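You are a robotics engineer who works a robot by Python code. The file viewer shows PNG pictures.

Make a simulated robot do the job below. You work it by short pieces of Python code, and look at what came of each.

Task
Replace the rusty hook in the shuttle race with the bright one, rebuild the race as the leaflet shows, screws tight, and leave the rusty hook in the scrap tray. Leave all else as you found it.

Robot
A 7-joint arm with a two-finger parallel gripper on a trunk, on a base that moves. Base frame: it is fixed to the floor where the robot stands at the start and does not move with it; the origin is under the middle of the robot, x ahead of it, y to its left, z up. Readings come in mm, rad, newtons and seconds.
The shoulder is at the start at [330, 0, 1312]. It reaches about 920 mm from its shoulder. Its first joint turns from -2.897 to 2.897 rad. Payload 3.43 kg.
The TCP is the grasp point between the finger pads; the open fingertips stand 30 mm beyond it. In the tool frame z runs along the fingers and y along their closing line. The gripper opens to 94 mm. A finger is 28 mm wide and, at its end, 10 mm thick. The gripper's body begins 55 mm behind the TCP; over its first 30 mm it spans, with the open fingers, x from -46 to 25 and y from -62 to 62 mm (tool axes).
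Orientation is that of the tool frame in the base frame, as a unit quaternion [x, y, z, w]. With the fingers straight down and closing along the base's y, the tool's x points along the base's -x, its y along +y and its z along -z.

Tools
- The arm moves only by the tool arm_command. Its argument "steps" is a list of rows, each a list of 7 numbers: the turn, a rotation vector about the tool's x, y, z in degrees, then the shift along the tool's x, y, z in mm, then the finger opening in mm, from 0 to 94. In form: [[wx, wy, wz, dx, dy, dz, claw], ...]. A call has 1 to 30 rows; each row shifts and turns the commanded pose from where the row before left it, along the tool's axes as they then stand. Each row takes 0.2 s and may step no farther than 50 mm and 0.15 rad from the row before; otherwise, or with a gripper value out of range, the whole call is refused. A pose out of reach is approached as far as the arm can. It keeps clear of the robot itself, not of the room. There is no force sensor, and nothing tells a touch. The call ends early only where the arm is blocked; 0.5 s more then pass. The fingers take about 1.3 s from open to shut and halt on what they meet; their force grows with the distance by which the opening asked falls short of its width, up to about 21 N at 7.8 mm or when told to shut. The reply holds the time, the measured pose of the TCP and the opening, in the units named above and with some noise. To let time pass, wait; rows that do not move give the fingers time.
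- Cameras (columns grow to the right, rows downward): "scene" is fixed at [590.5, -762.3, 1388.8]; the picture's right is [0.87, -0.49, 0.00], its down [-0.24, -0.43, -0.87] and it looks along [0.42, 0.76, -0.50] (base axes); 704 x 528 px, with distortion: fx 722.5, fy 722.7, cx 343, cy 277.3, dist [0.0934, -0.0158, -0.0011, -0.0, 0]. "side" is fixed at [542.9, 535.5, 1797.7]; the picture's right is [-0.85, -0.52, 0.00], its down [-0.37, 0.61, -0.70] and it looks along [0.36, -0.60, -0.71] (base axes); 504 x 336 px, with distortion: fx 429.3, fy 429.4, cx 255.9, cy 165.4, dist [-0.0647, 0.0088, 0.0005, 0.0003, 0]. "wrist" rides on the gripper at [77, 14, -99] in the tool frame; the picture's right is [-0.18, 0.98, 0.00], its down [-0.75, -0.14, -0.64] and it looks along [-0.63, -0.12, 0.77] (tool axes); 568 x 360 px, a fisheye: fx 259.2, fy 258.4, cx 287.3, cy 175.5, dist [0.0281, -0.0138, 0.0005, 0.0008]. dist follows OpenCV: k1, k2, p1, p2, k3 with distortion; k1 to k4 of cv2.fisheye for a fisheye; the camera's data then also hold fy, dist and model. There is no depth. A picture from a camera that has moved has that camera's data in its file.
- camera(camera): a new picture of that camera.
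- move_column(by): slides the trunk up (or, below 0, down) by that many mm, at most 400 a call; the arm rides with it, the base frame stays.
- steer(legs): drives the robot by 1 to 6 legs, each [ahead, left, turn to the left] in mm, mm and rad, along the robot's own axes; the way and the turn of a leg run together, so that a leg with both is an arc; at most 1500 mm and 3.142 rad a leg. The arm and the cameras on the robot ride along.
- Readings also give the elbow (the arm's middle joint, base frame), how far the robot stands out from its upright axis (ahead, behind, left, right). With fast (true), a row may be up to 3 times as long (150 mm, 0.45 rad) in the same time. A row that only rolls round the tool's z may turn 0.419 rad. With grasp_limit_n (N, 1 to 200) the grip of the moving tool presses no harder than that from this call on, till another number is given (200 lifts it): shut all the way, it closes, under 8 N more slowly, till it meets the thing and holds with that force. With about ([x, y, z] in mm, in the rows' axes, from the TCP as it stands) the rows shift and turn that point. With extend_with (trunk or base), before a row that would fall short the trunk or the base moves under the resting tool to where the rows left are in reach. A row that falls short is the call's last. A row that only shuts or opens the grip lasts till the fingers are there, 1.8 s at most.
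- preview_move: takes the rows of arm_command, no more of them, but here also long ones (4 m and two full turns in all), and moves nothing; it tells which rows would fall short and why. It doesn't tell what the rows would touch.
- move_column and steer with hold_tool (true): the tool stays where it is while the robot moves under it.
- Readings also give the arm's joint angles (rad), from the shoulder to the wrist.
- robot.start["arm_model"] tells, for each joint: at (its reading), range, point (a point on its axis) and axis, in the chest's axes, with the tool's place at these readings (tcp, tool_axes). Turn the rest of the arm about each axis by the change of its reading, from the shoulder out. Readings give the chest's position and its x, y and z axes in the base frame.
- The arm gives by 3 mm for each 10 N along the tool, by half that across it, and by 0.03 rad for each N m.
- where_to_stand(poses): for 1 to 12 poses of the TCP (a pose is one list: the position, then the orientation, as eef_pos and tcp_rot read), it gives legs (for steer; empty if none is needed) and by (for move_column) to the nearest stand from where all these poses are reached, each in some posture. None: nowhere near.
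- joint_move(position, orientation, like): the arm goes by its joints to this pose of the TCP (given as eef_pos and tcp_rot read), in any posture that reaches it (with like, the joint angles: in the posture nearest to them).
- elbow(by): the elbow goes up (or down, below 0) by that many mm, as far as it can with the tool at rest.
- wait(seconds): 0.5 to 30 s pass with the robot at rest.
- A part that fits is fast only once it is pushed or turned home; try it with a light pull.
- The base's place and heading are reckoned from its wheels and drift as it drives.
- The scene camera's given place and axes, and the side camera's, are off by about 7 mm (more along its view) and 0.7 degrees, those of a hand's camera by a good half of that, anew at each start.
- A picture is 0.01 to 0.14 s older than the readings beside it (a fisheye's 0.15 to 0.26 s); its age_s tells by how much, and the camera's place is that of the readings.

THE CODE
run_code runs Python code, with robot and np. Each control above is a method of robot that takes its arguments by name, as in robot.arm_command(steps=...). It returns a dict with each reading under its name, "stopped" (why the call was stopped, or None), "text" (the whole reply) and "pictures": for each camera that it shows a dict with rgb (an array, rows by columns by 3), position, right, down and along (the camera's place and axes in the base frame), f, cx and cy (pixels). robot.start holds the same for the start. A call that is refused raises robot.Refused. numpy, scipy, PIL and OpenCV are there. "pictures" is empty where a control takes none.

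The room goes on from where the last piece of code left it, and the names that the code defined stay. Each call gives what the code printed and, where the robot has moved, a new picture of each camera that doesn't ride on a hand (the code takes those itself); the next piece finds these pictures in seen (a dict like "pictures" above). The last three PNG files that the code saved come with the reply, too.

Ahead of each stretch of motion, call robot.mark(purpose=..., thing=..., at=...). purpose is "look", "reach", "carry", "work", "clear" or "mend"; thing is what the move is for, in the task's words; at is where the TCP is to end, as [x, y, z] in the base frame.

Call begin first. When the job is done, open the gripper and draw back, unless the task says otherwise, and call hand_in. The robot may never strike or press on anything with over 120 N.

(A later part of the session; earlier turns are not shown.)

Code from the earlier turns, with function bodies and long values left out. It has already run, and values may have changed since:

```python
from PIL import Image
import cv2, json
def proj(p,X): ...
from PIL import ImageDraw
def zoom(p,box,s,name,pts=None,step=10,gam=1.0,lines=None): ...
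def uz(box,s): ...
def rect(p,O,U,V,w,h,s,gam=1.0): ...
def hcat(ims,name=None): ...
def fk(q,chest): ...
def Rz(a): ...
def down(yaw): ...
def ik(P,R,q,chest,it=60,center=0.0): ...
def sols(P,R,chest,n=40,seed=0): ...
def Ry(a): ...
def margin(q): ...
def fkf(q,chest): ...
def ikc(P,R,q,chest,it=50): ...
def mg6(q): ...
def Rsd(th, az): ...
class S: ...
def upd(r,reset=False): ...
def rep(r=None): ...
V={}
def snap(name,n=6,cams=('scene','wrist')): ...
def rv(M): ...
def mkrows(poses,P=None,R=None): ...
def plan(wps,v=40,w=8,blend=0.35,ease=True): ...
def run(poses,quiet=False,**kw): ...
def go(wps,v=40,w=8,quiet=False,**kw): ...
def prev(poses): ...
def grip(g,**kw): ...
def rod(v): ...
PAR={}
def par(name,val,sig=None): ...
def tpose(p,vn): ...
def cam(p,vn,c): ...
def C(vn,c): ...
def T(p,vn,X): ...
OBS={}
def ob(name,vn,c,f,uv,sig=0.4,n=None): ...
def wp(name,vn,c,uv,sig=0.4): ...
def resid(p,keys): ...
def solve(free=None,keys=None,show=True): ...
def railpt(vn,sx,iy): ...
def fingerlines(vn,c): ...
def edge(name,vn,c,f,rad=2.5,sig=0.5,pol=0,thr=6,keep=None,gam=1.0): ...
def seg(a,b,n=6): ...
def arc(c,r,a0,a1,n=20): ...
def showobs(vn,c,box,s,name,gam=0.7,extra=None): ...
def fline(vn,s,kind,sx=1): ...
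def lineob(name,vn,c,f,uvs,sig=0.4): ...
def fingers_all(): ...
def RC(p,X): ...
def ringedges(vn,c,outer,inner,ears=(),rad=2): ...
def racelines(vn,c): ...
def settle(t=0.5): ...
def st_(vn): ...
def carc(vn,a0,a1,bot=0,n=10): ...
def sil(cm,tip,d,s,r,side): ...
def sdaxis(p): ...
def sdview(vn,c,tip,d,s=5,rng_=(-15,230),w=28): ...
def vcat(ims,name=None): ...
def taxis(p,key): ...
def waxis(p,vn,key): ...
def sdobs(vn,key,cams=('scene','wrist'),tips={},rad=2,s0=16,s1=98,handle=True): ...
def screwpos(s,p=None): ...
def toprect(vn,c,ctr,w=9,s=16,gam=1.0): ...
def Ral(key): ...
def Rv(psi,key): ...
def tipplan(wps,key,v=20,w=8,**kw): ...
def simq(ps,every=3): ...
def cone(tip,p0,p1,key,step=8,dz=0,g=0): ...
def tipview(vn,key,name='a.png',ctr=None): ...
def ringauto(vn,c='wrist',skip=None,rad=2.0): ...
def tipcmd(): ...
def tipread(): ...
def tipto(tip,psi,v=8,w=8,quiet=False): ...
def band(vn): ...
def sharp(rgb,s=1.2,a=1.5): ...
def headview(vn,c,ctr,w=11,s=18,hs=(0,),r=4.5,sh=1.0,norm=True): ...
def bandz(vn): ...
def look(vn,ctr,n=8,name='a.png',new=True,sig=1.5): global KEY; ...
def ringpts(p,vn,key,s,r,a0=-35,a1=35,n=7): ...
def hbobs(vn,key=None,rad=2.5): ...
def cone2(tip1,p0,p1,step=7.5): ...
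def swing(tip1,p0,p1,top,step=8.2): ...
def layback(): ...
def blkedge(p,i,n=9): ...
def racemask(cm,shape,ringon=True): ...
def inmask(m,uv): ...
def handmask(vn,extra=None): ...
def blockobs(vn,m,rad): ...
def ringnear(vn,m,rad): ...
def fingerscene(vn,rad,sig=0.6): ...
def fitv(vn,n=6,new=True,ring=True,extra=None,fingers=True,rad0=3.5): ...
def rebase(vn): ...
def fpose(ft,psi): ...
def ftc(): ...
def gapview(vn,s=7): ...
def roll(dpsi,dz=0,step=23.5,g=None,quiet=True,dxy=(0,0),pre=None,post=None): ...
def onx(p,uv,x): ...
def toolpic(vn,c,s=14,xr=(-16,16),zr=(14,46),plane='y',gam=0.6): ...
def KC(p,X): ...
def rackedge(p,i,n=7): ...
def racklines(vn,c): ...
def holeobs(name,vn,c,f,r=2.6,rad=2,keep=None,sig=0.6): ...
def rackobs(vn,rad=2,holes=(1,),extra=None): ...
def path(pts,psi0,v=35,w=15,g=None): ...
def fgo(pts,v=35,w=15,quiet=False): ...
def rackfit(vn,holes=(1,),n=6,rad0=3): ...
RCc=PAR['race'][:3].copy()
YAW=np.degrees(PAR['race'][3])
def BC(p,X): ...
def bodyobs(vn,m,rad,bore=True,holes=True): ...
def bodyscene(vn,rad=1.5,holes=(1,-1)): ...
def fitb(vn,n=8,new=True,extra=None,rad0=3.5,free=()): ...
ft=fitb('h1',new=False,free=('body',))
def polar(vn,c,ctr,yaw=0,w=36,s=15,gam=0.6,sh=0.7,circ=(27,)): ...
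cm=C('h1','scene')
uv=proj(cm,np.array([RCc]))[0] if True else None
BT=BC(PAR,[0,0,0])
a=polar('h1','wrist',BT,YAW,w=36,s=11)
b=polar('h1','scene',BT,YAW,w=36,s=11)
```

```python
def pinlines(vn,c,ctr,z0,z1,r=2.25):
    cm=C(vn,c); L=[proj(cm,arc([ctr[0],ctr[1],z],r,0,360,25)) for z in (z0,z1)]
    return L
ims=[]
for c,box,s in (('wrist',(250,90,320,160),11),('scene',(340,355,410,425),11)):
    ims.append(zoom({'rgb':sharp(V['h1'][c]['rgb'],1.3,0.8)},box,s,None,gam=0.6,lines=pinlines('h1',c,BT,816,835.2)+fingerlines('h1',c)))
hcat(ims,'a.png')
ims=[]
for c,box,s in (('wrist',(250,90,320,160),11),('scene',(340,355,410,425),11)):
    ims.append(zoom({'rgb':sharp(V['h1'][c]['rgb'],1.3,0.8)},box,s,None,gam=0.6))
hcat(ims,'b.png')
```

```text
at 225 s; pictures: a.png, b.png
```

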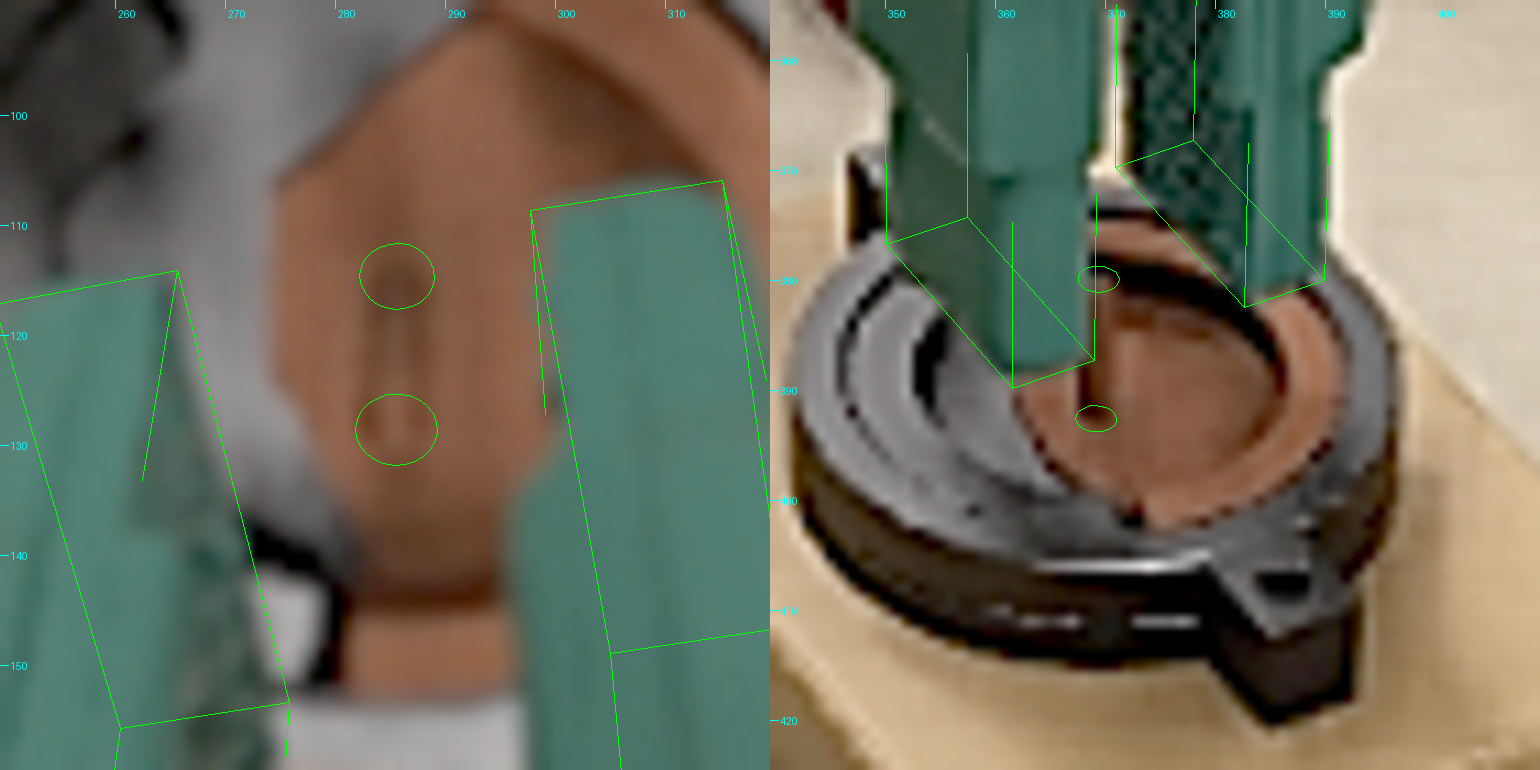

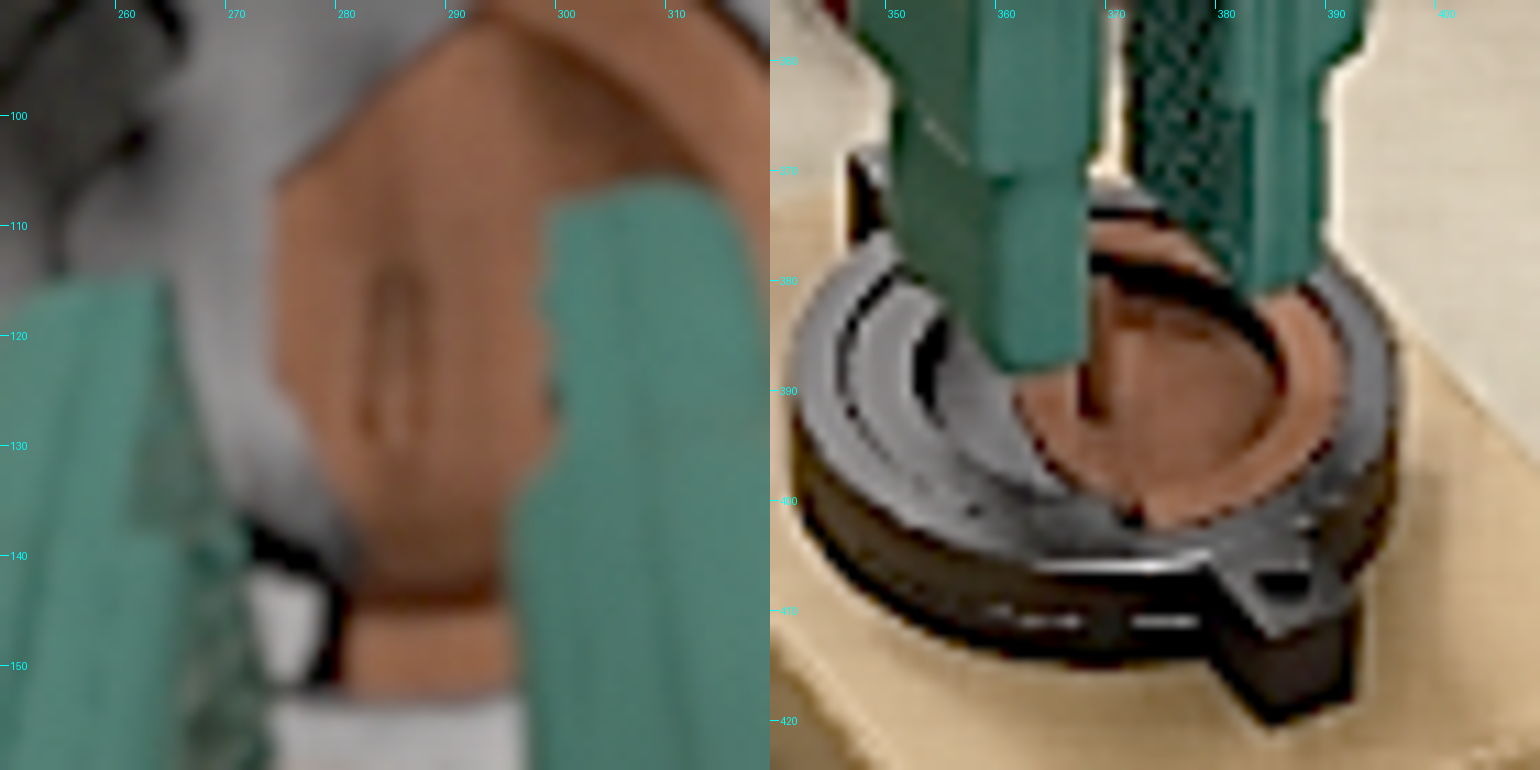

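```python
robot.mark(purpose="reach",thing="rusty hook",at=[962.3,-169.3,855.7])
tgt=np.array([BT[0],BT[1],825.7])
fgo([(tgt-S.off,S.psi,14)],v=10); settle()
ft=fitb('h2')
ims=[]
for c,box,s in (('wrist',(240,70,340,170),7.5),('scene',(340,355,410,425),11)):
    ims.append(zoom({'rgb':sharp(V['h2'][c]['rgb'],1.3,0.8)},box,s,None,gam=0.6,lines=pinlines('h2',c,BT,816,835.2,2)+fingerlines('h2',c)))
hcat(ims,'a.png')
```

```text
t 226.2 stopped None P [ 962.5 -169.4  856.6] dP [ 0.28 -1.29 -0.87] dR [-0.16 -0.16  0.27] g 11.6 q [-0.83  1.13  2.    1.49 -1.12 -1.15  0.73] elb [794.1, 74.4, 1210.9] chest [544.6, -144.1, 1382.5]
t 226.7 stopped None P [ 962.7 -169.3  856.2] dP [ 0.48 -1.19 -1.27] dR [-0.08 -0.08  0.27] g 12.7 q [-0.83  1.13  2.    1.49 -1.12 -1.15  0.73] elb [794.6, 71.5, 1208.0] chest [544.6, -144.1, 1382.5]
h2 fingertip [ 961.36 -168.99  826.23] +- [0.16 0.15 0.24] | true-cmd [-0.86 -0.88 -1.23] [-0.16 -0.14  0.22]
at 227 s; pictures: scene, side, a.png
```

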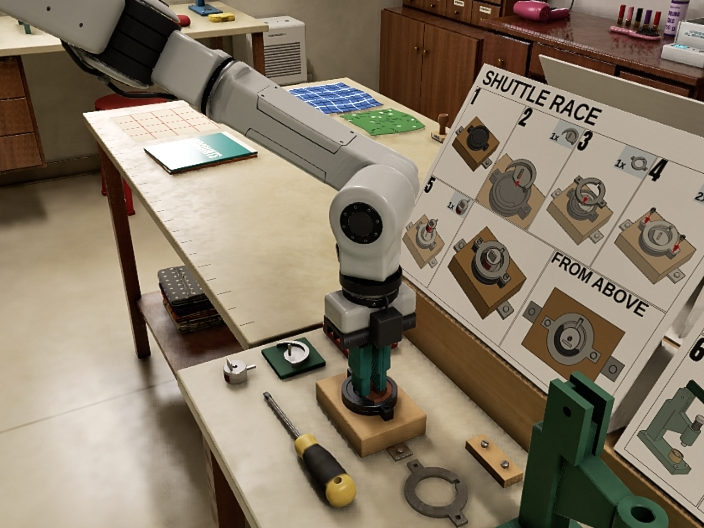

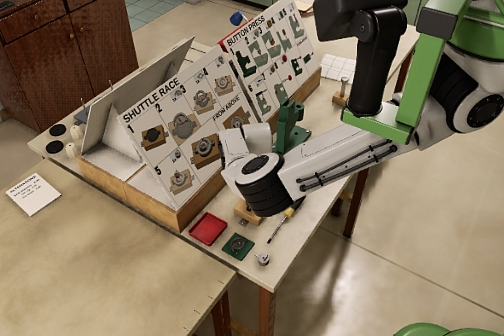

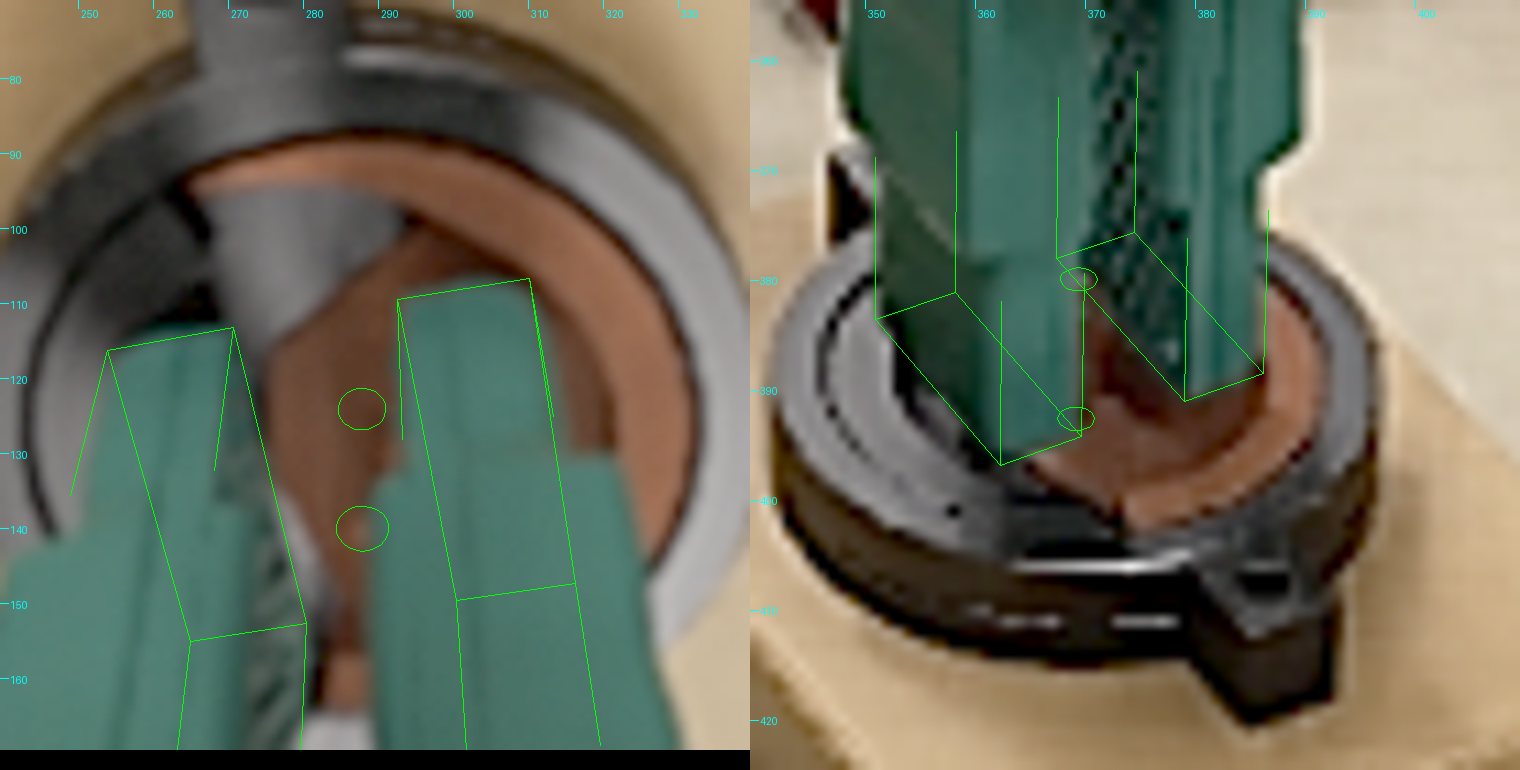

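```python
run([(S.Pc+[0.9,-0.2,0],S.Rc,10),(S.Pc+[0.9,-0.2,0],S.Rc,0)]); grip(0); settle()
ft=fitb('h3')
hcat([polar('h3','wrist',BT,YAW,w=36,s=11),polar('h3','scene',BT,YAW,w=36,s=11)],'a.png')
```

```text
t 227.9 stopped None P [ 962.7 -168.3  854.8] dP [-0.42  0.01 -2.67] dR [-0.08 -0.08  0.27] g 2.7 q [-0.83  1.13  2.    1.49 -1.13 -1.15  0.73] elb [794.0, 73.2, 1210.2] chest [544.6, -144.1, 1382.5]
t 228.2 stopped None P [ 962.8 -168.3  854.8] dP [-0.32  0.01 -2.67] dR [-0.16  0.    0.43] g 2.7 q [-0.83  1.13  2.    1.49 -1.13 -1.15  0.73] elb [794.0, 73.2, 1210.2] chest [544.6, -144.1, 1382.5]
t 228.7 stopped None P [ 962.8 -168.3  854.8] dP [-0.32  0.01 -2.67] dR [-0.08 -0.08  0.43] g 2.7 q [-0.83  1.13  2.    1.49 -1.13 -1.15  0.73] elb [794.0, 73.2, 1210.2] chest [544.6, -144.1, 1382.5]
h3 fingertip [ 962.52 -169.42  826.42] +- [0.17 0.17 0.21] | true-cmd [-0.59 -1.11 -1.04] [-0.07 -0.32  0.36]
at 229 s; pictures: scene, side, a.png
```

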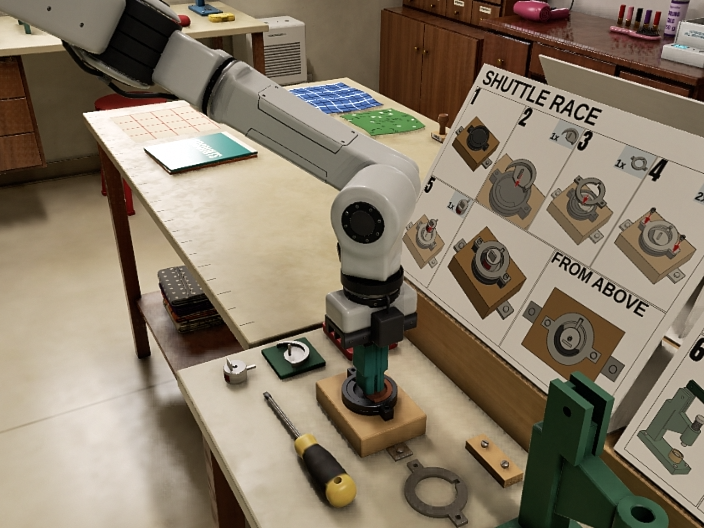

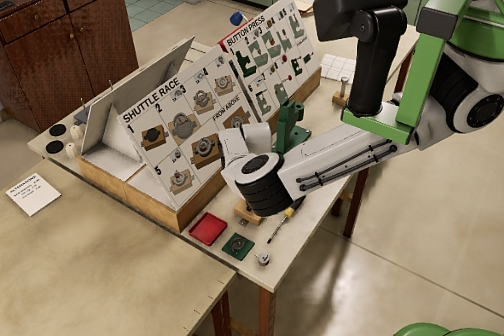

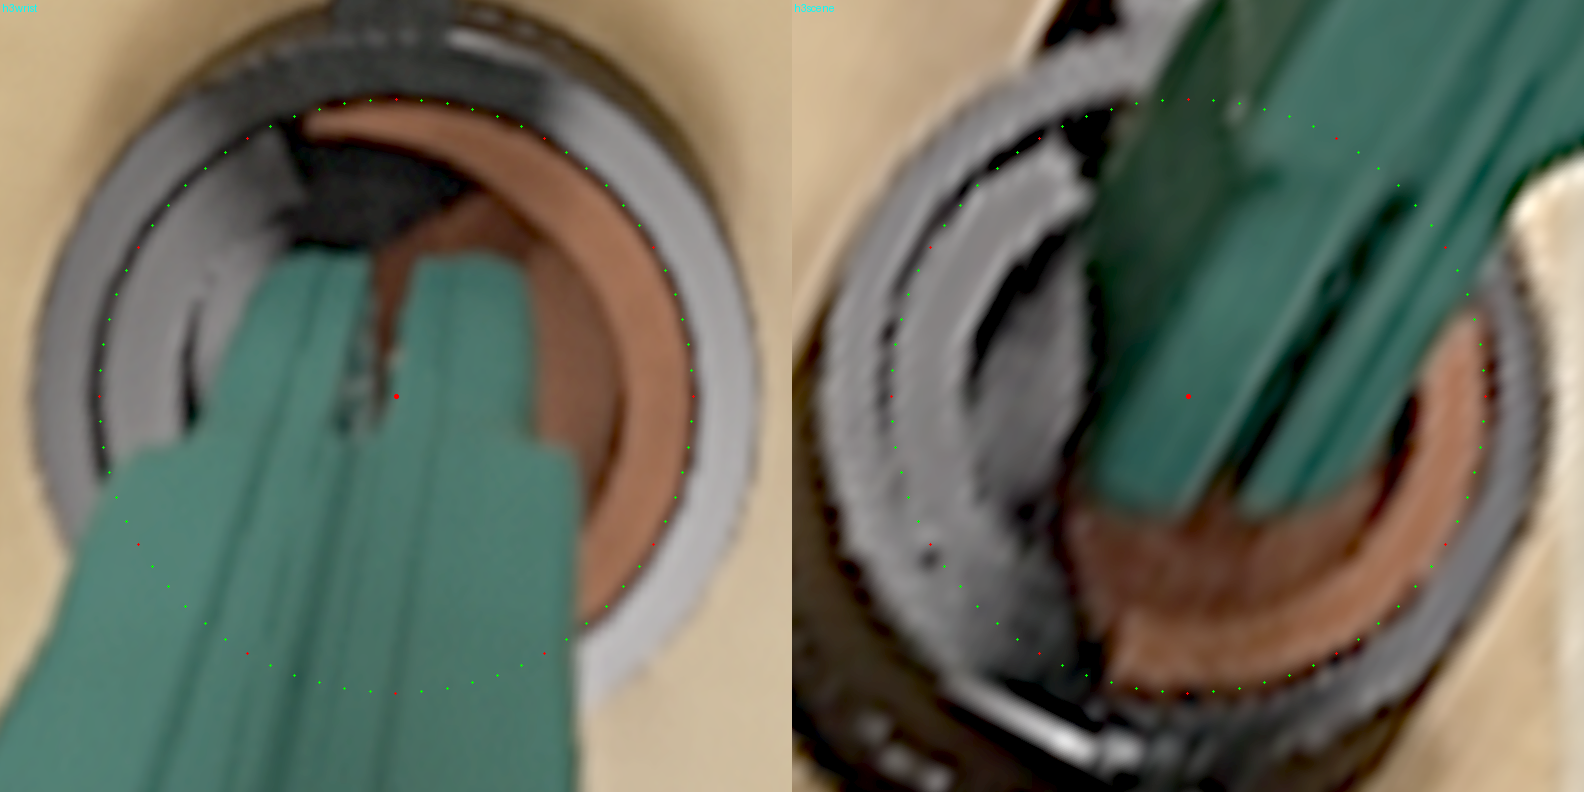

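```python
HK=(S.Pc.copy(),S.Rc.copy(),S.P.copy())
robot.mark(purpose="carry",thing="rusty hook",at=[1026,-20,826])
go([(S.Pc+[0,0,10],None,0,3),(S.Pc+[0,0,26],None,0,8)]); settle()
hm=handmask if True else None
snap('h4',8)
def hookmask(vn,z=36.5,r=29):
    cm=C(vn,'wrist'); m=np.zeros((360,568),np.uint8)
    a=np.radians(np.arange(0,360,15.)); X=np.r_[[[r*np.cos(t),r*np.sin(t),z_] for t in a for z_ in (z-4,z+8)]]
    cv2.fillConvexPoly(m,cv2.convexHull(proj(cm,T(PAR,vn,X)).round().astype(np.int32)),1); return m
par('e_h4',np.zeros(6)); 
ft=fitb('h4',new=False,extra=hookmask('h4'))
hcat([zoom(V['h4']['wrist'],(200,30,380,210),4.4,None,gam=0.7),zoom(V['h4']['scene'],(325,335,415,425),8.8,None,gam=0.7)],'a.png')
```

```text
t 230.4 stopped None P [ 963.3 -169.   880.7] dP [ 0.18 -0.69 -2.77] dR [-0.08 -0.08  0.43] g 2.7 q [-0.83  1.18  1.99  1.55 -1.16 -1.18  0.7 ] elb [798.2, 81.3, 1226.2] chest [544.6, -144.1, 1382.2]
t 230.9 stopped None P [ 963.5 -168.8  880.5] dP [ 0.38 -0.49 -2.97] dR [-0.08 -0.08  0.43] g 2.7 q [-0.83  1.18  1.99  1.55 -1.16 -1.18  0.7 ] elb [798.2, 81.3, 1226.2] chest [544.6, -144.1, 1382.2]
h4 fingertip [ 962.61 -169.21  851.47] +- [0.21 0.23 0.25] | true-cmd [-0.5 -0.9 -2. ] [-0.05 -0.16  0.47]
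at 231 s; pictures: scene, side, a.png
```

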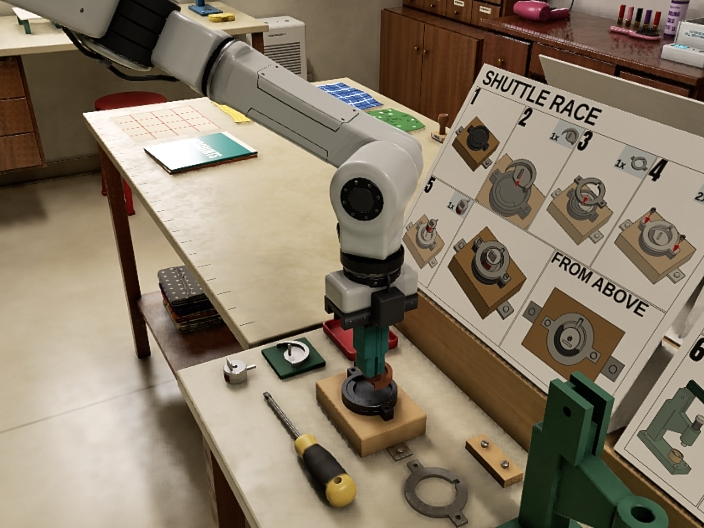

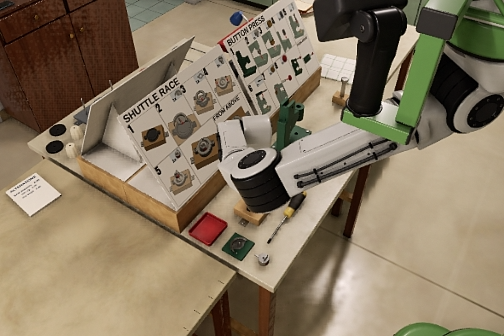

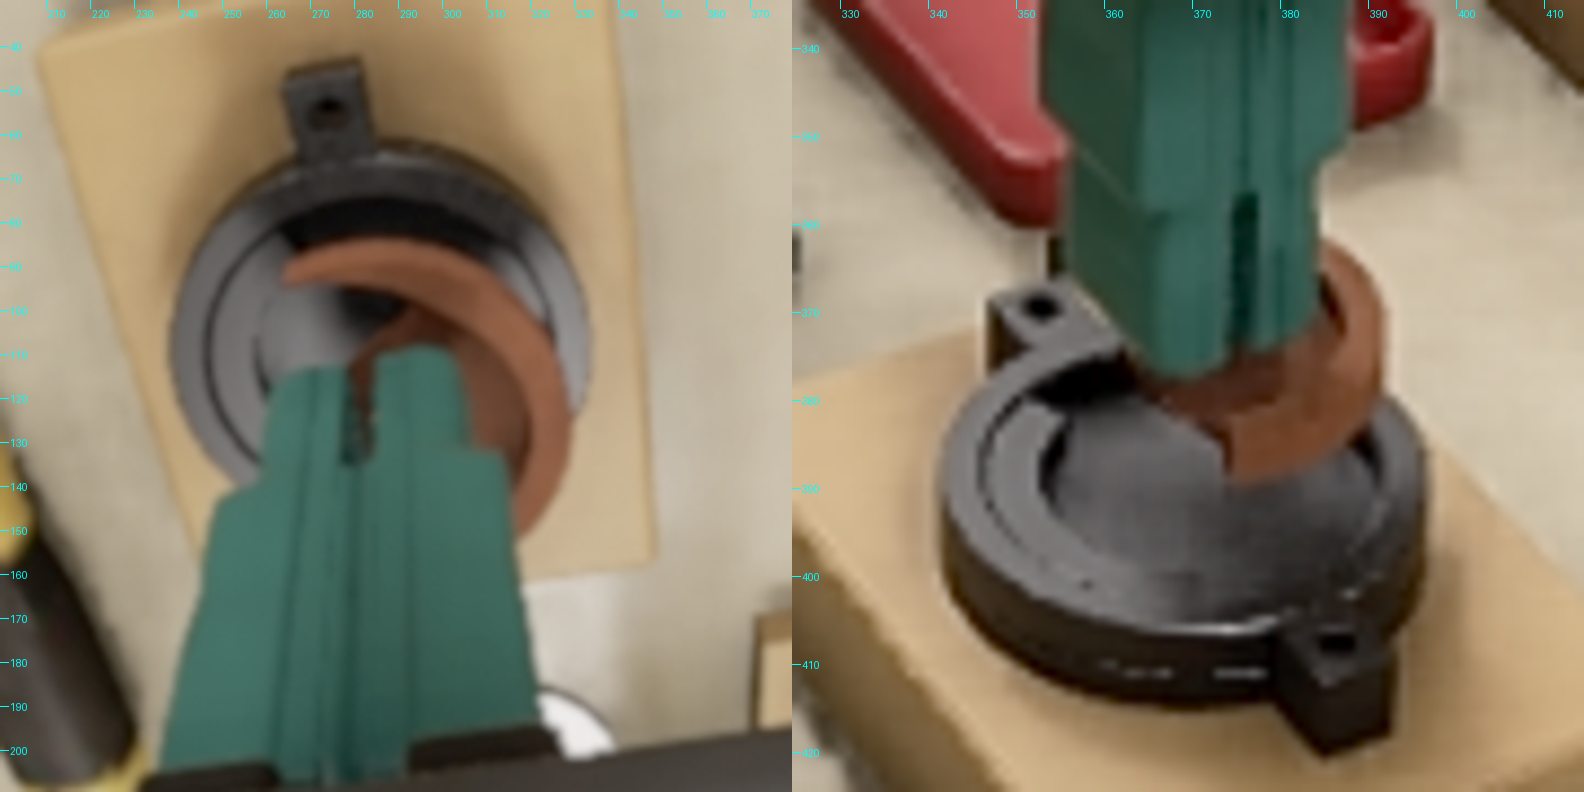

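```python
a=zoom(V['h3']['wrist'],(230,60,350,180),6,None,gam=0.7); b=zoom(V['h4']['wrist'],(230,60,350,180),6,None,gam=0.7); hcat([a,b],'a.png')
def topview(vn,c,ctr,w=60,s=6,gam=0.8):
    cm=C(vn,c); ctr=np.array(ctr,float); im=Image.fromarray(rect(cm,ctr+[-w,w,0],[1,0,0],[0,-1,0],2*w,2*w,s,gam)); d=ImageDraw.Draw(im)
    for x in range(int(np.ceil((ctr[0]-w)/10))*10,int(ctr[0]+w),10): X=(x-ctr[0]+w)*s; d.line([X,0,X,8],fill=(0,255,255)); d.text((X+2,8),str(x),fill=(0,255,255))
    for y in range(int(np.ceil((ctr[1]-w)/10))*10,int(ctr[1]+w),10): Y=(ctr[1]+w-y)*s; d.line([0,Y,8,Y],fill=(0,255,255)); d.text((10,Y-5),str(y),fill=(0,255,255))
    d.ellipse([w*s-2,w*s-2,w*s+2,w*s+2],fill=(255,255,0)); return im
hcat([topview('s6','wrist',[1036,-20,794],70,5.5),topview('s6','scene',[1036,-20,794],70,5.5)],'b.png')
ps=path([([975,-135,853],-91.7,0),([1018,-30,835],-91.7,0),([1022,-20,803],-91.7,0)],S.psi,35,15); prev(ps)
```

```text
every row is in reach
at 231 s; pictures: scene, side, a.png, b.png
```

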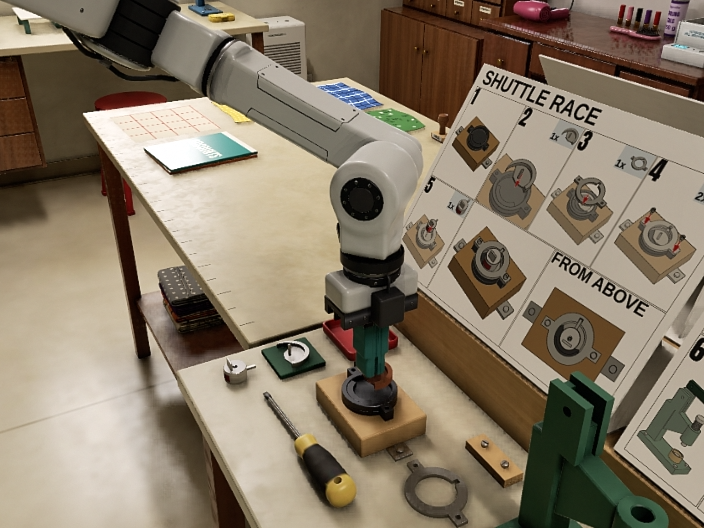

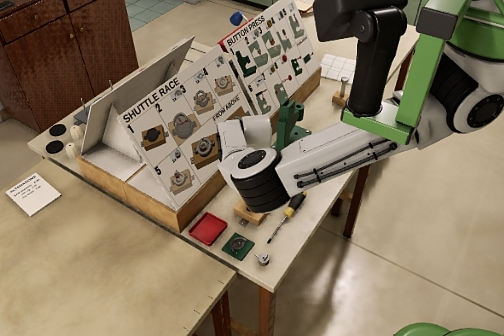

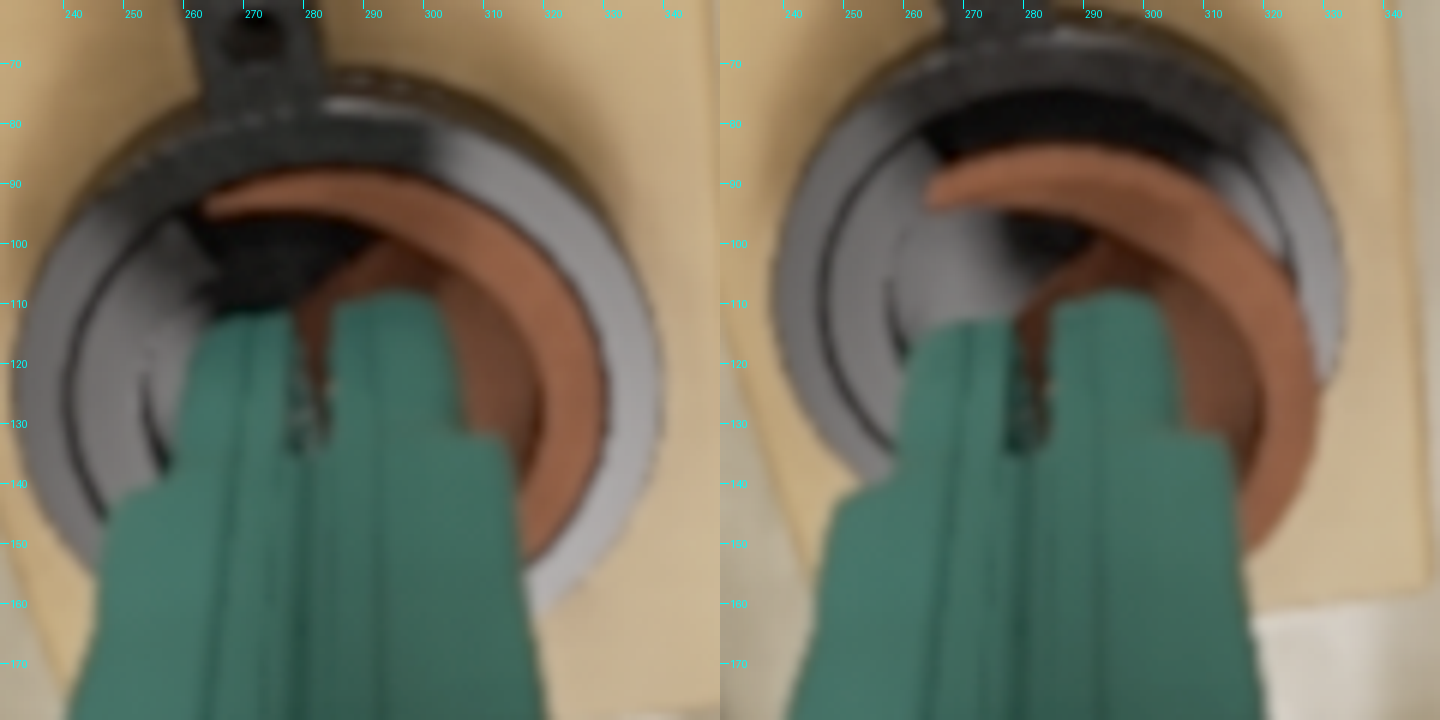

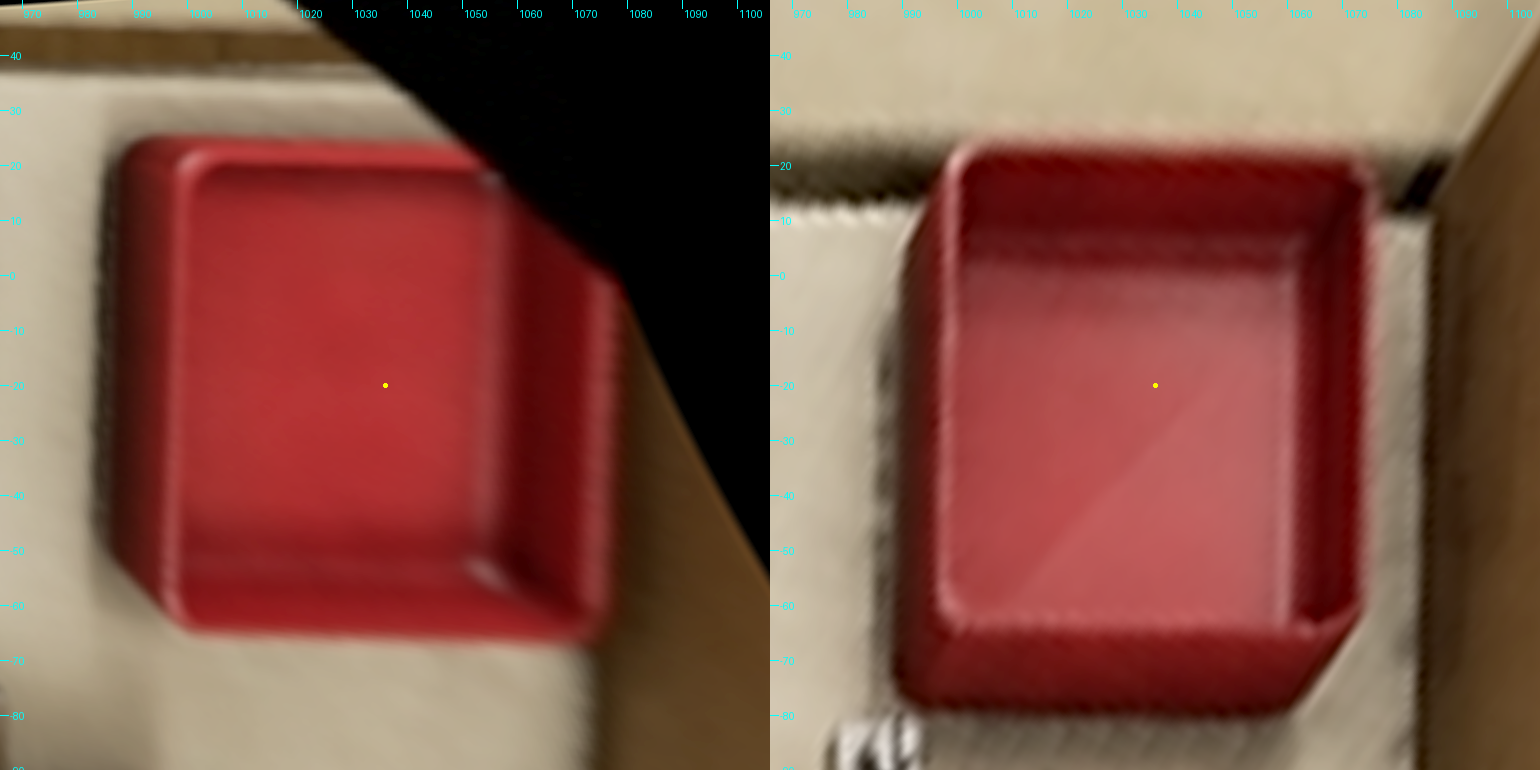

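```python
fgo([([972,-140,854],-91.7,0),([1016,-32,838],-91.7,0),([1022,-20,822],-91.7,0),([1022,-20,802],-91.7,0,15)],v=35); settle()
snap('h5',8)
hcat([zoom(V['h5']['wrist'],(180,20,400,240),3.6,None,gam=0.7),zoom(V['h5']['scene'],(310,290,410,390),7.9,None,gam=0.7,lines=fingerlines('h5','scene'))],'a.png')
Image.fromarray(V['h5']['wrist']['rgb']).resize((1136,720),Image.BICUBIC).save('b.png')
```

```text
t 232.8 stopped None P [1022.5  -21.   830.3] dP [ 0.5 -1.  -1.7] dR [-0.08 -0.08  0.4 ] g 2.7 q [-0.95  1.12  1.96  1.11 -1.29 -1.05  1.25] elb [768.0, 98.2, 1211.5] chest [544.6, -144.0, 1382.3]
t 233.3 stopped None P [1022.5  -20.9  830.6] dP [ 0.5 -0.9 -1.4] dR [-0.08 -0.08  0.4 ] g 2.7 q [-0.95  1.12  1.96  1.12 -1.29 -1.05  1.25] elb [764.8, 98.8, 1209.2] chest [544.6, -144.1, 1382.3]
at 233 s; pictures: scene, side, a.png, b.png
```

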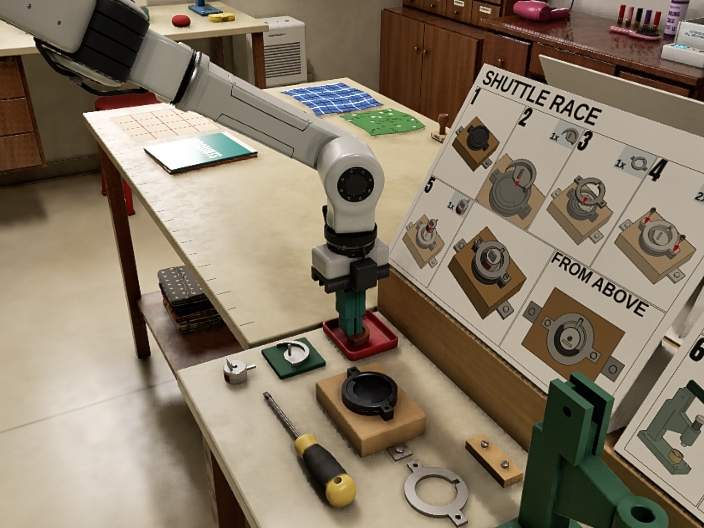

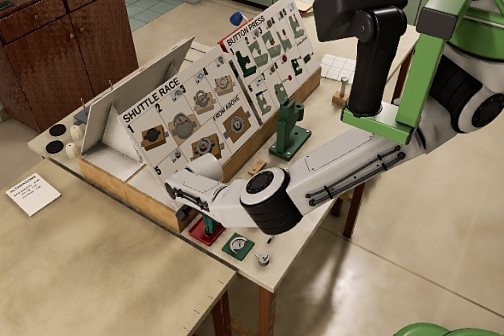

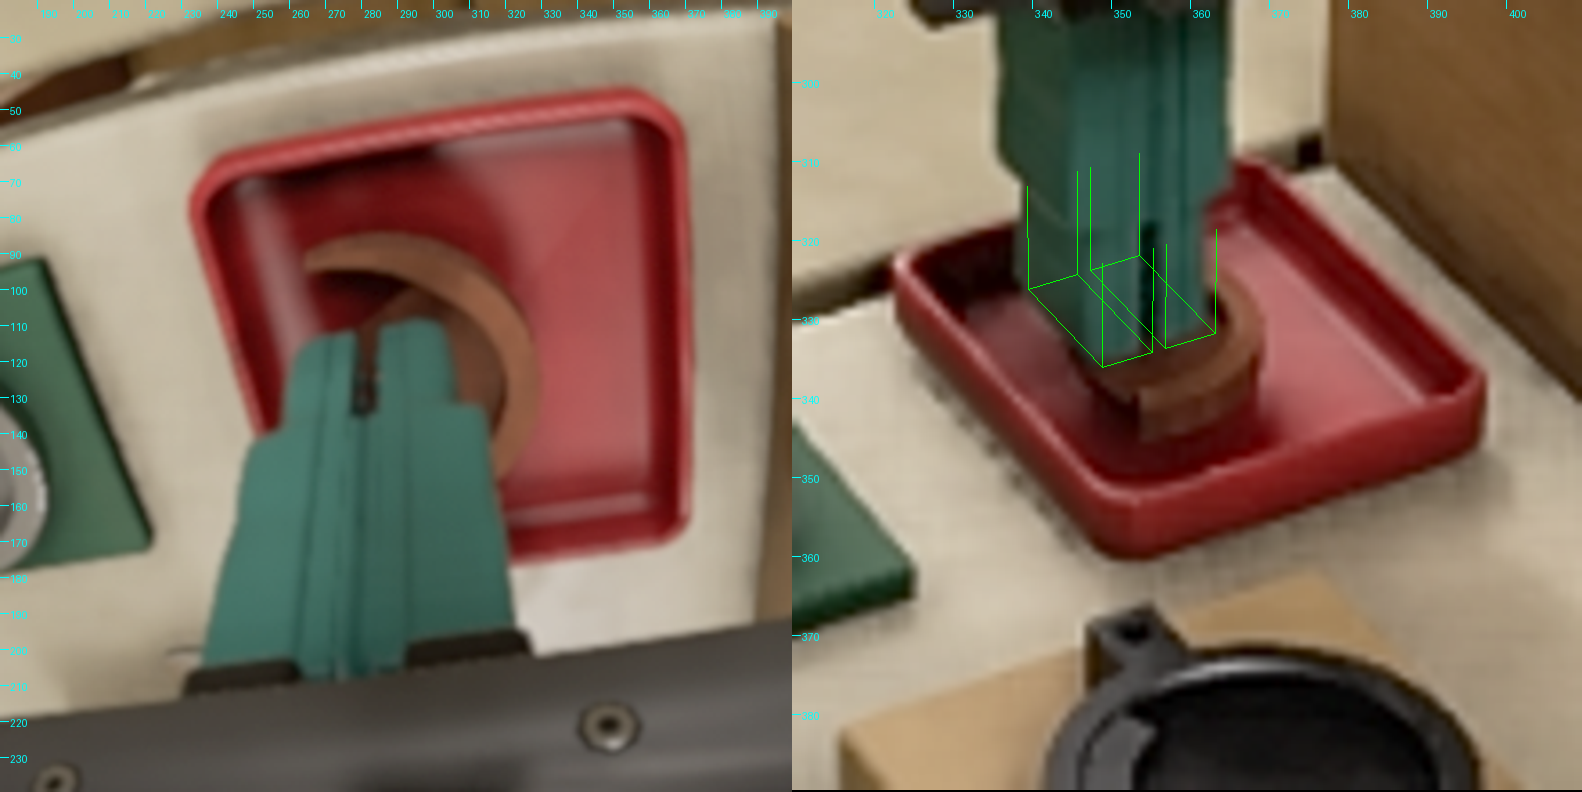

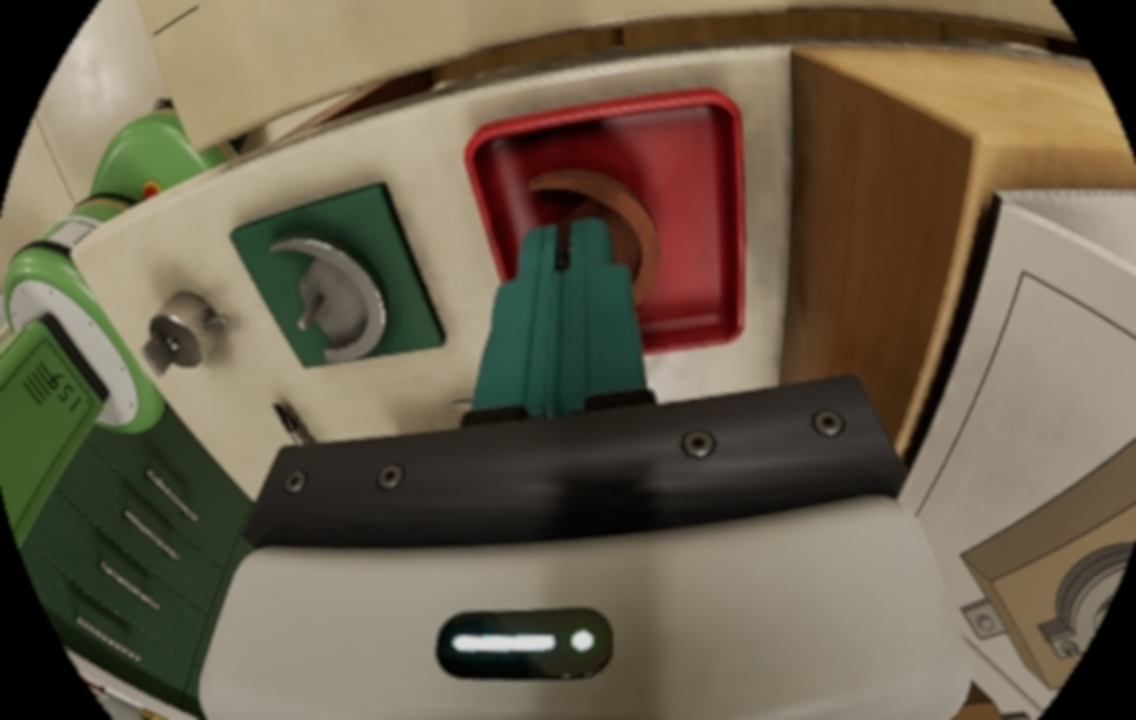

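```python
par('e_h5',np.zeros(6),[1.5,1.5,1.5,.004,.004,.004])
print([k for k in PAR if not k.startswith('e_') and not k.startswith('t')])
BH=np.array([926.3,-18.4,794.5])
hcat([polar('s6','wrist',BH,0,w=36,s=7),polar('h5','wrist',BH,0,w=36,s=7),polar('h5','scene',BH,0,w=36,s=7)],'a.png')
hcat([polar('h4','wrist',BT,YAW,w=36,s=11),polar('h5','scene',BT,YAW,w=36,s=11)],'b.png')
hcat([zoom({'rgb':sharp(V['s6']['wrist']['rgb'],1.3,0.8)},(380,55,470,160),6,None),zoom({'rgb':sharp(V['h5']['wrist']['rgb'],1.3,0.8)},(120,100,210,195),6,None),zoom({'rgb':sharp(V['h5']['scene']['rgb'],1.3,0.8)},(265,325,325,385),9,None)],'c.png')
```

```text
['scene', 'side', 'wrist', 'blk--', 'blk-+', 'blk+-', 'blk++', 'blkb-+', 'felt-+', 'felt++', 'felt+-', 'felt--', 'hole+', 'hole-', 'sdtip', 'sdhole', 'pin', 'rail', 'fin', 'race', 'rdim', 'blk', 'case', 'caseT', 'pinb', 'sd', 'sdr', 'hb', 'rack', 'kdim', 'body']
at 233 s; pictures: a.png, b.png, c.png
```

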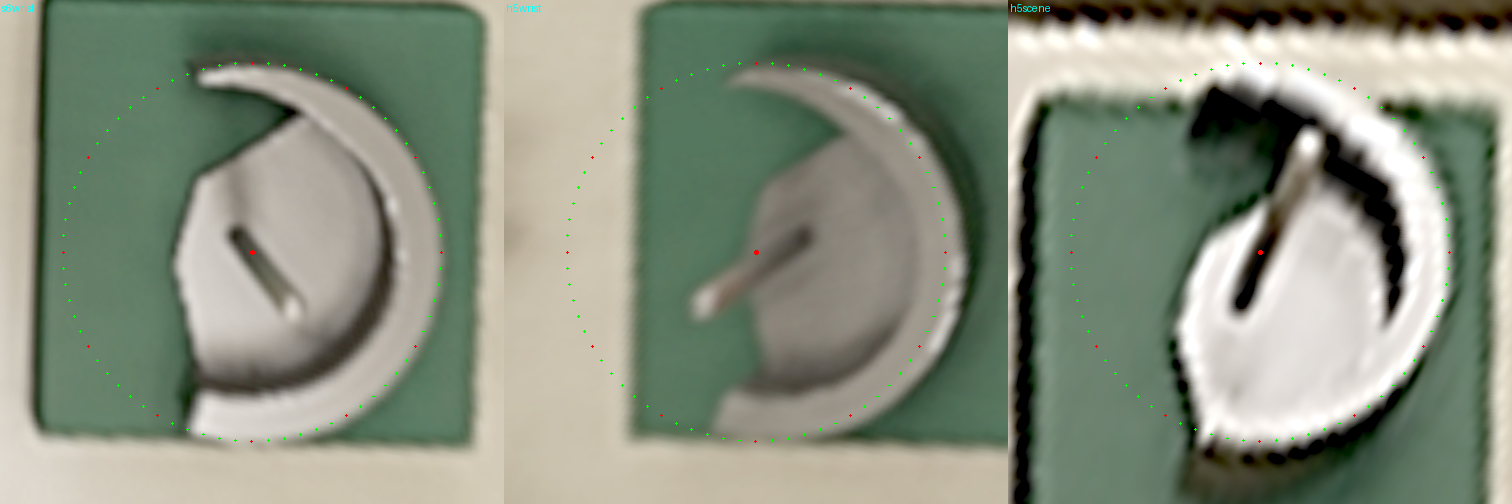

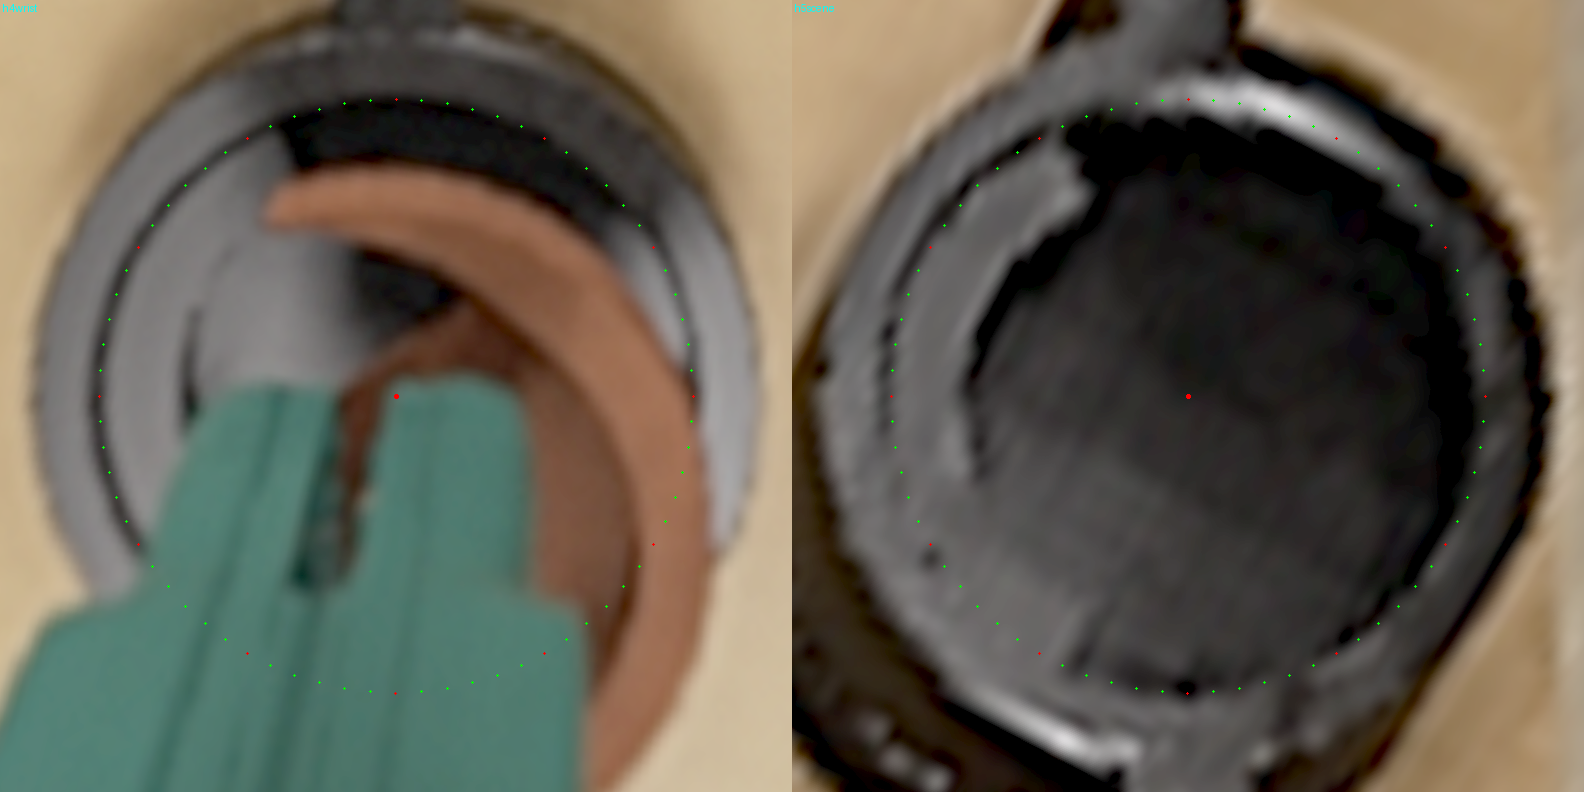

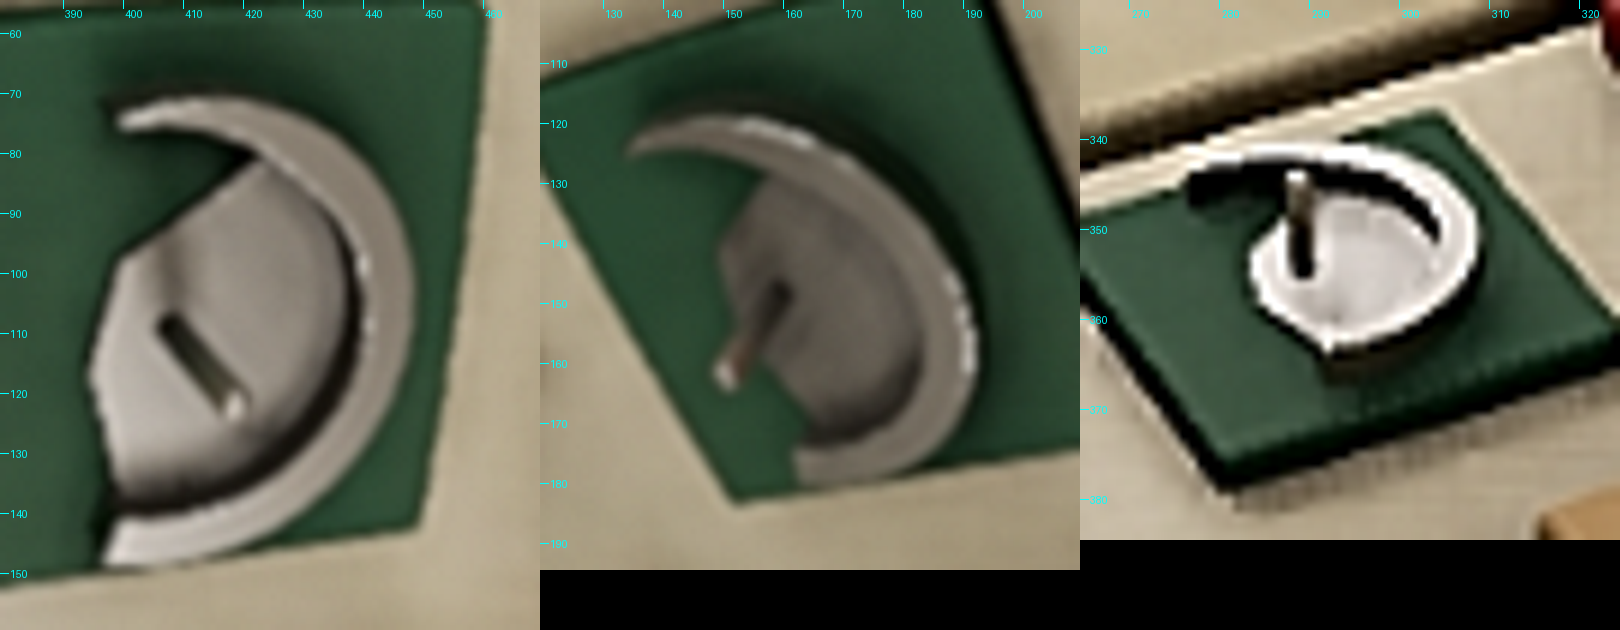

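```python
go([(S.Pc+[0,0,-6.3],None,0,4)]); settle(); snap('h6',4)
hcat([zoom(V['h6']['wrist'],(180,20,400,240),3.6,None,gam=0.7),zoom(V['h6']['scene'],(310,290,410,390),7.9,None,gam=0.7)],'a.png')
```

```text
t 234.2 stopped None P [1021.9  -21.   823.2] dP [-0.1 -1.  -2.5] dR [-0.08 -0.08  0.4 ] g 2.7 q [-0.94  1.11  1.96  1.09 -1.29 -1.04  1.26] elb [769.8, 97.3, 1205.5] chest [544.6, -144.1, 1382.3]
t 234.7 stopped None P [1021.8  -20.8  823.2] dP [-0.2 -0.8 -2.5] dR [-0.08 -0.08  0.4 ] g 2.7 q [-0.94  1.11  1.96  1.09 -1.29 -1.04  1.26] elb [769.8, 97.3, 1205.5] chest [544.6, -144.1, 1382.3]
at 235 s; pictures: scene, side, a.png
```

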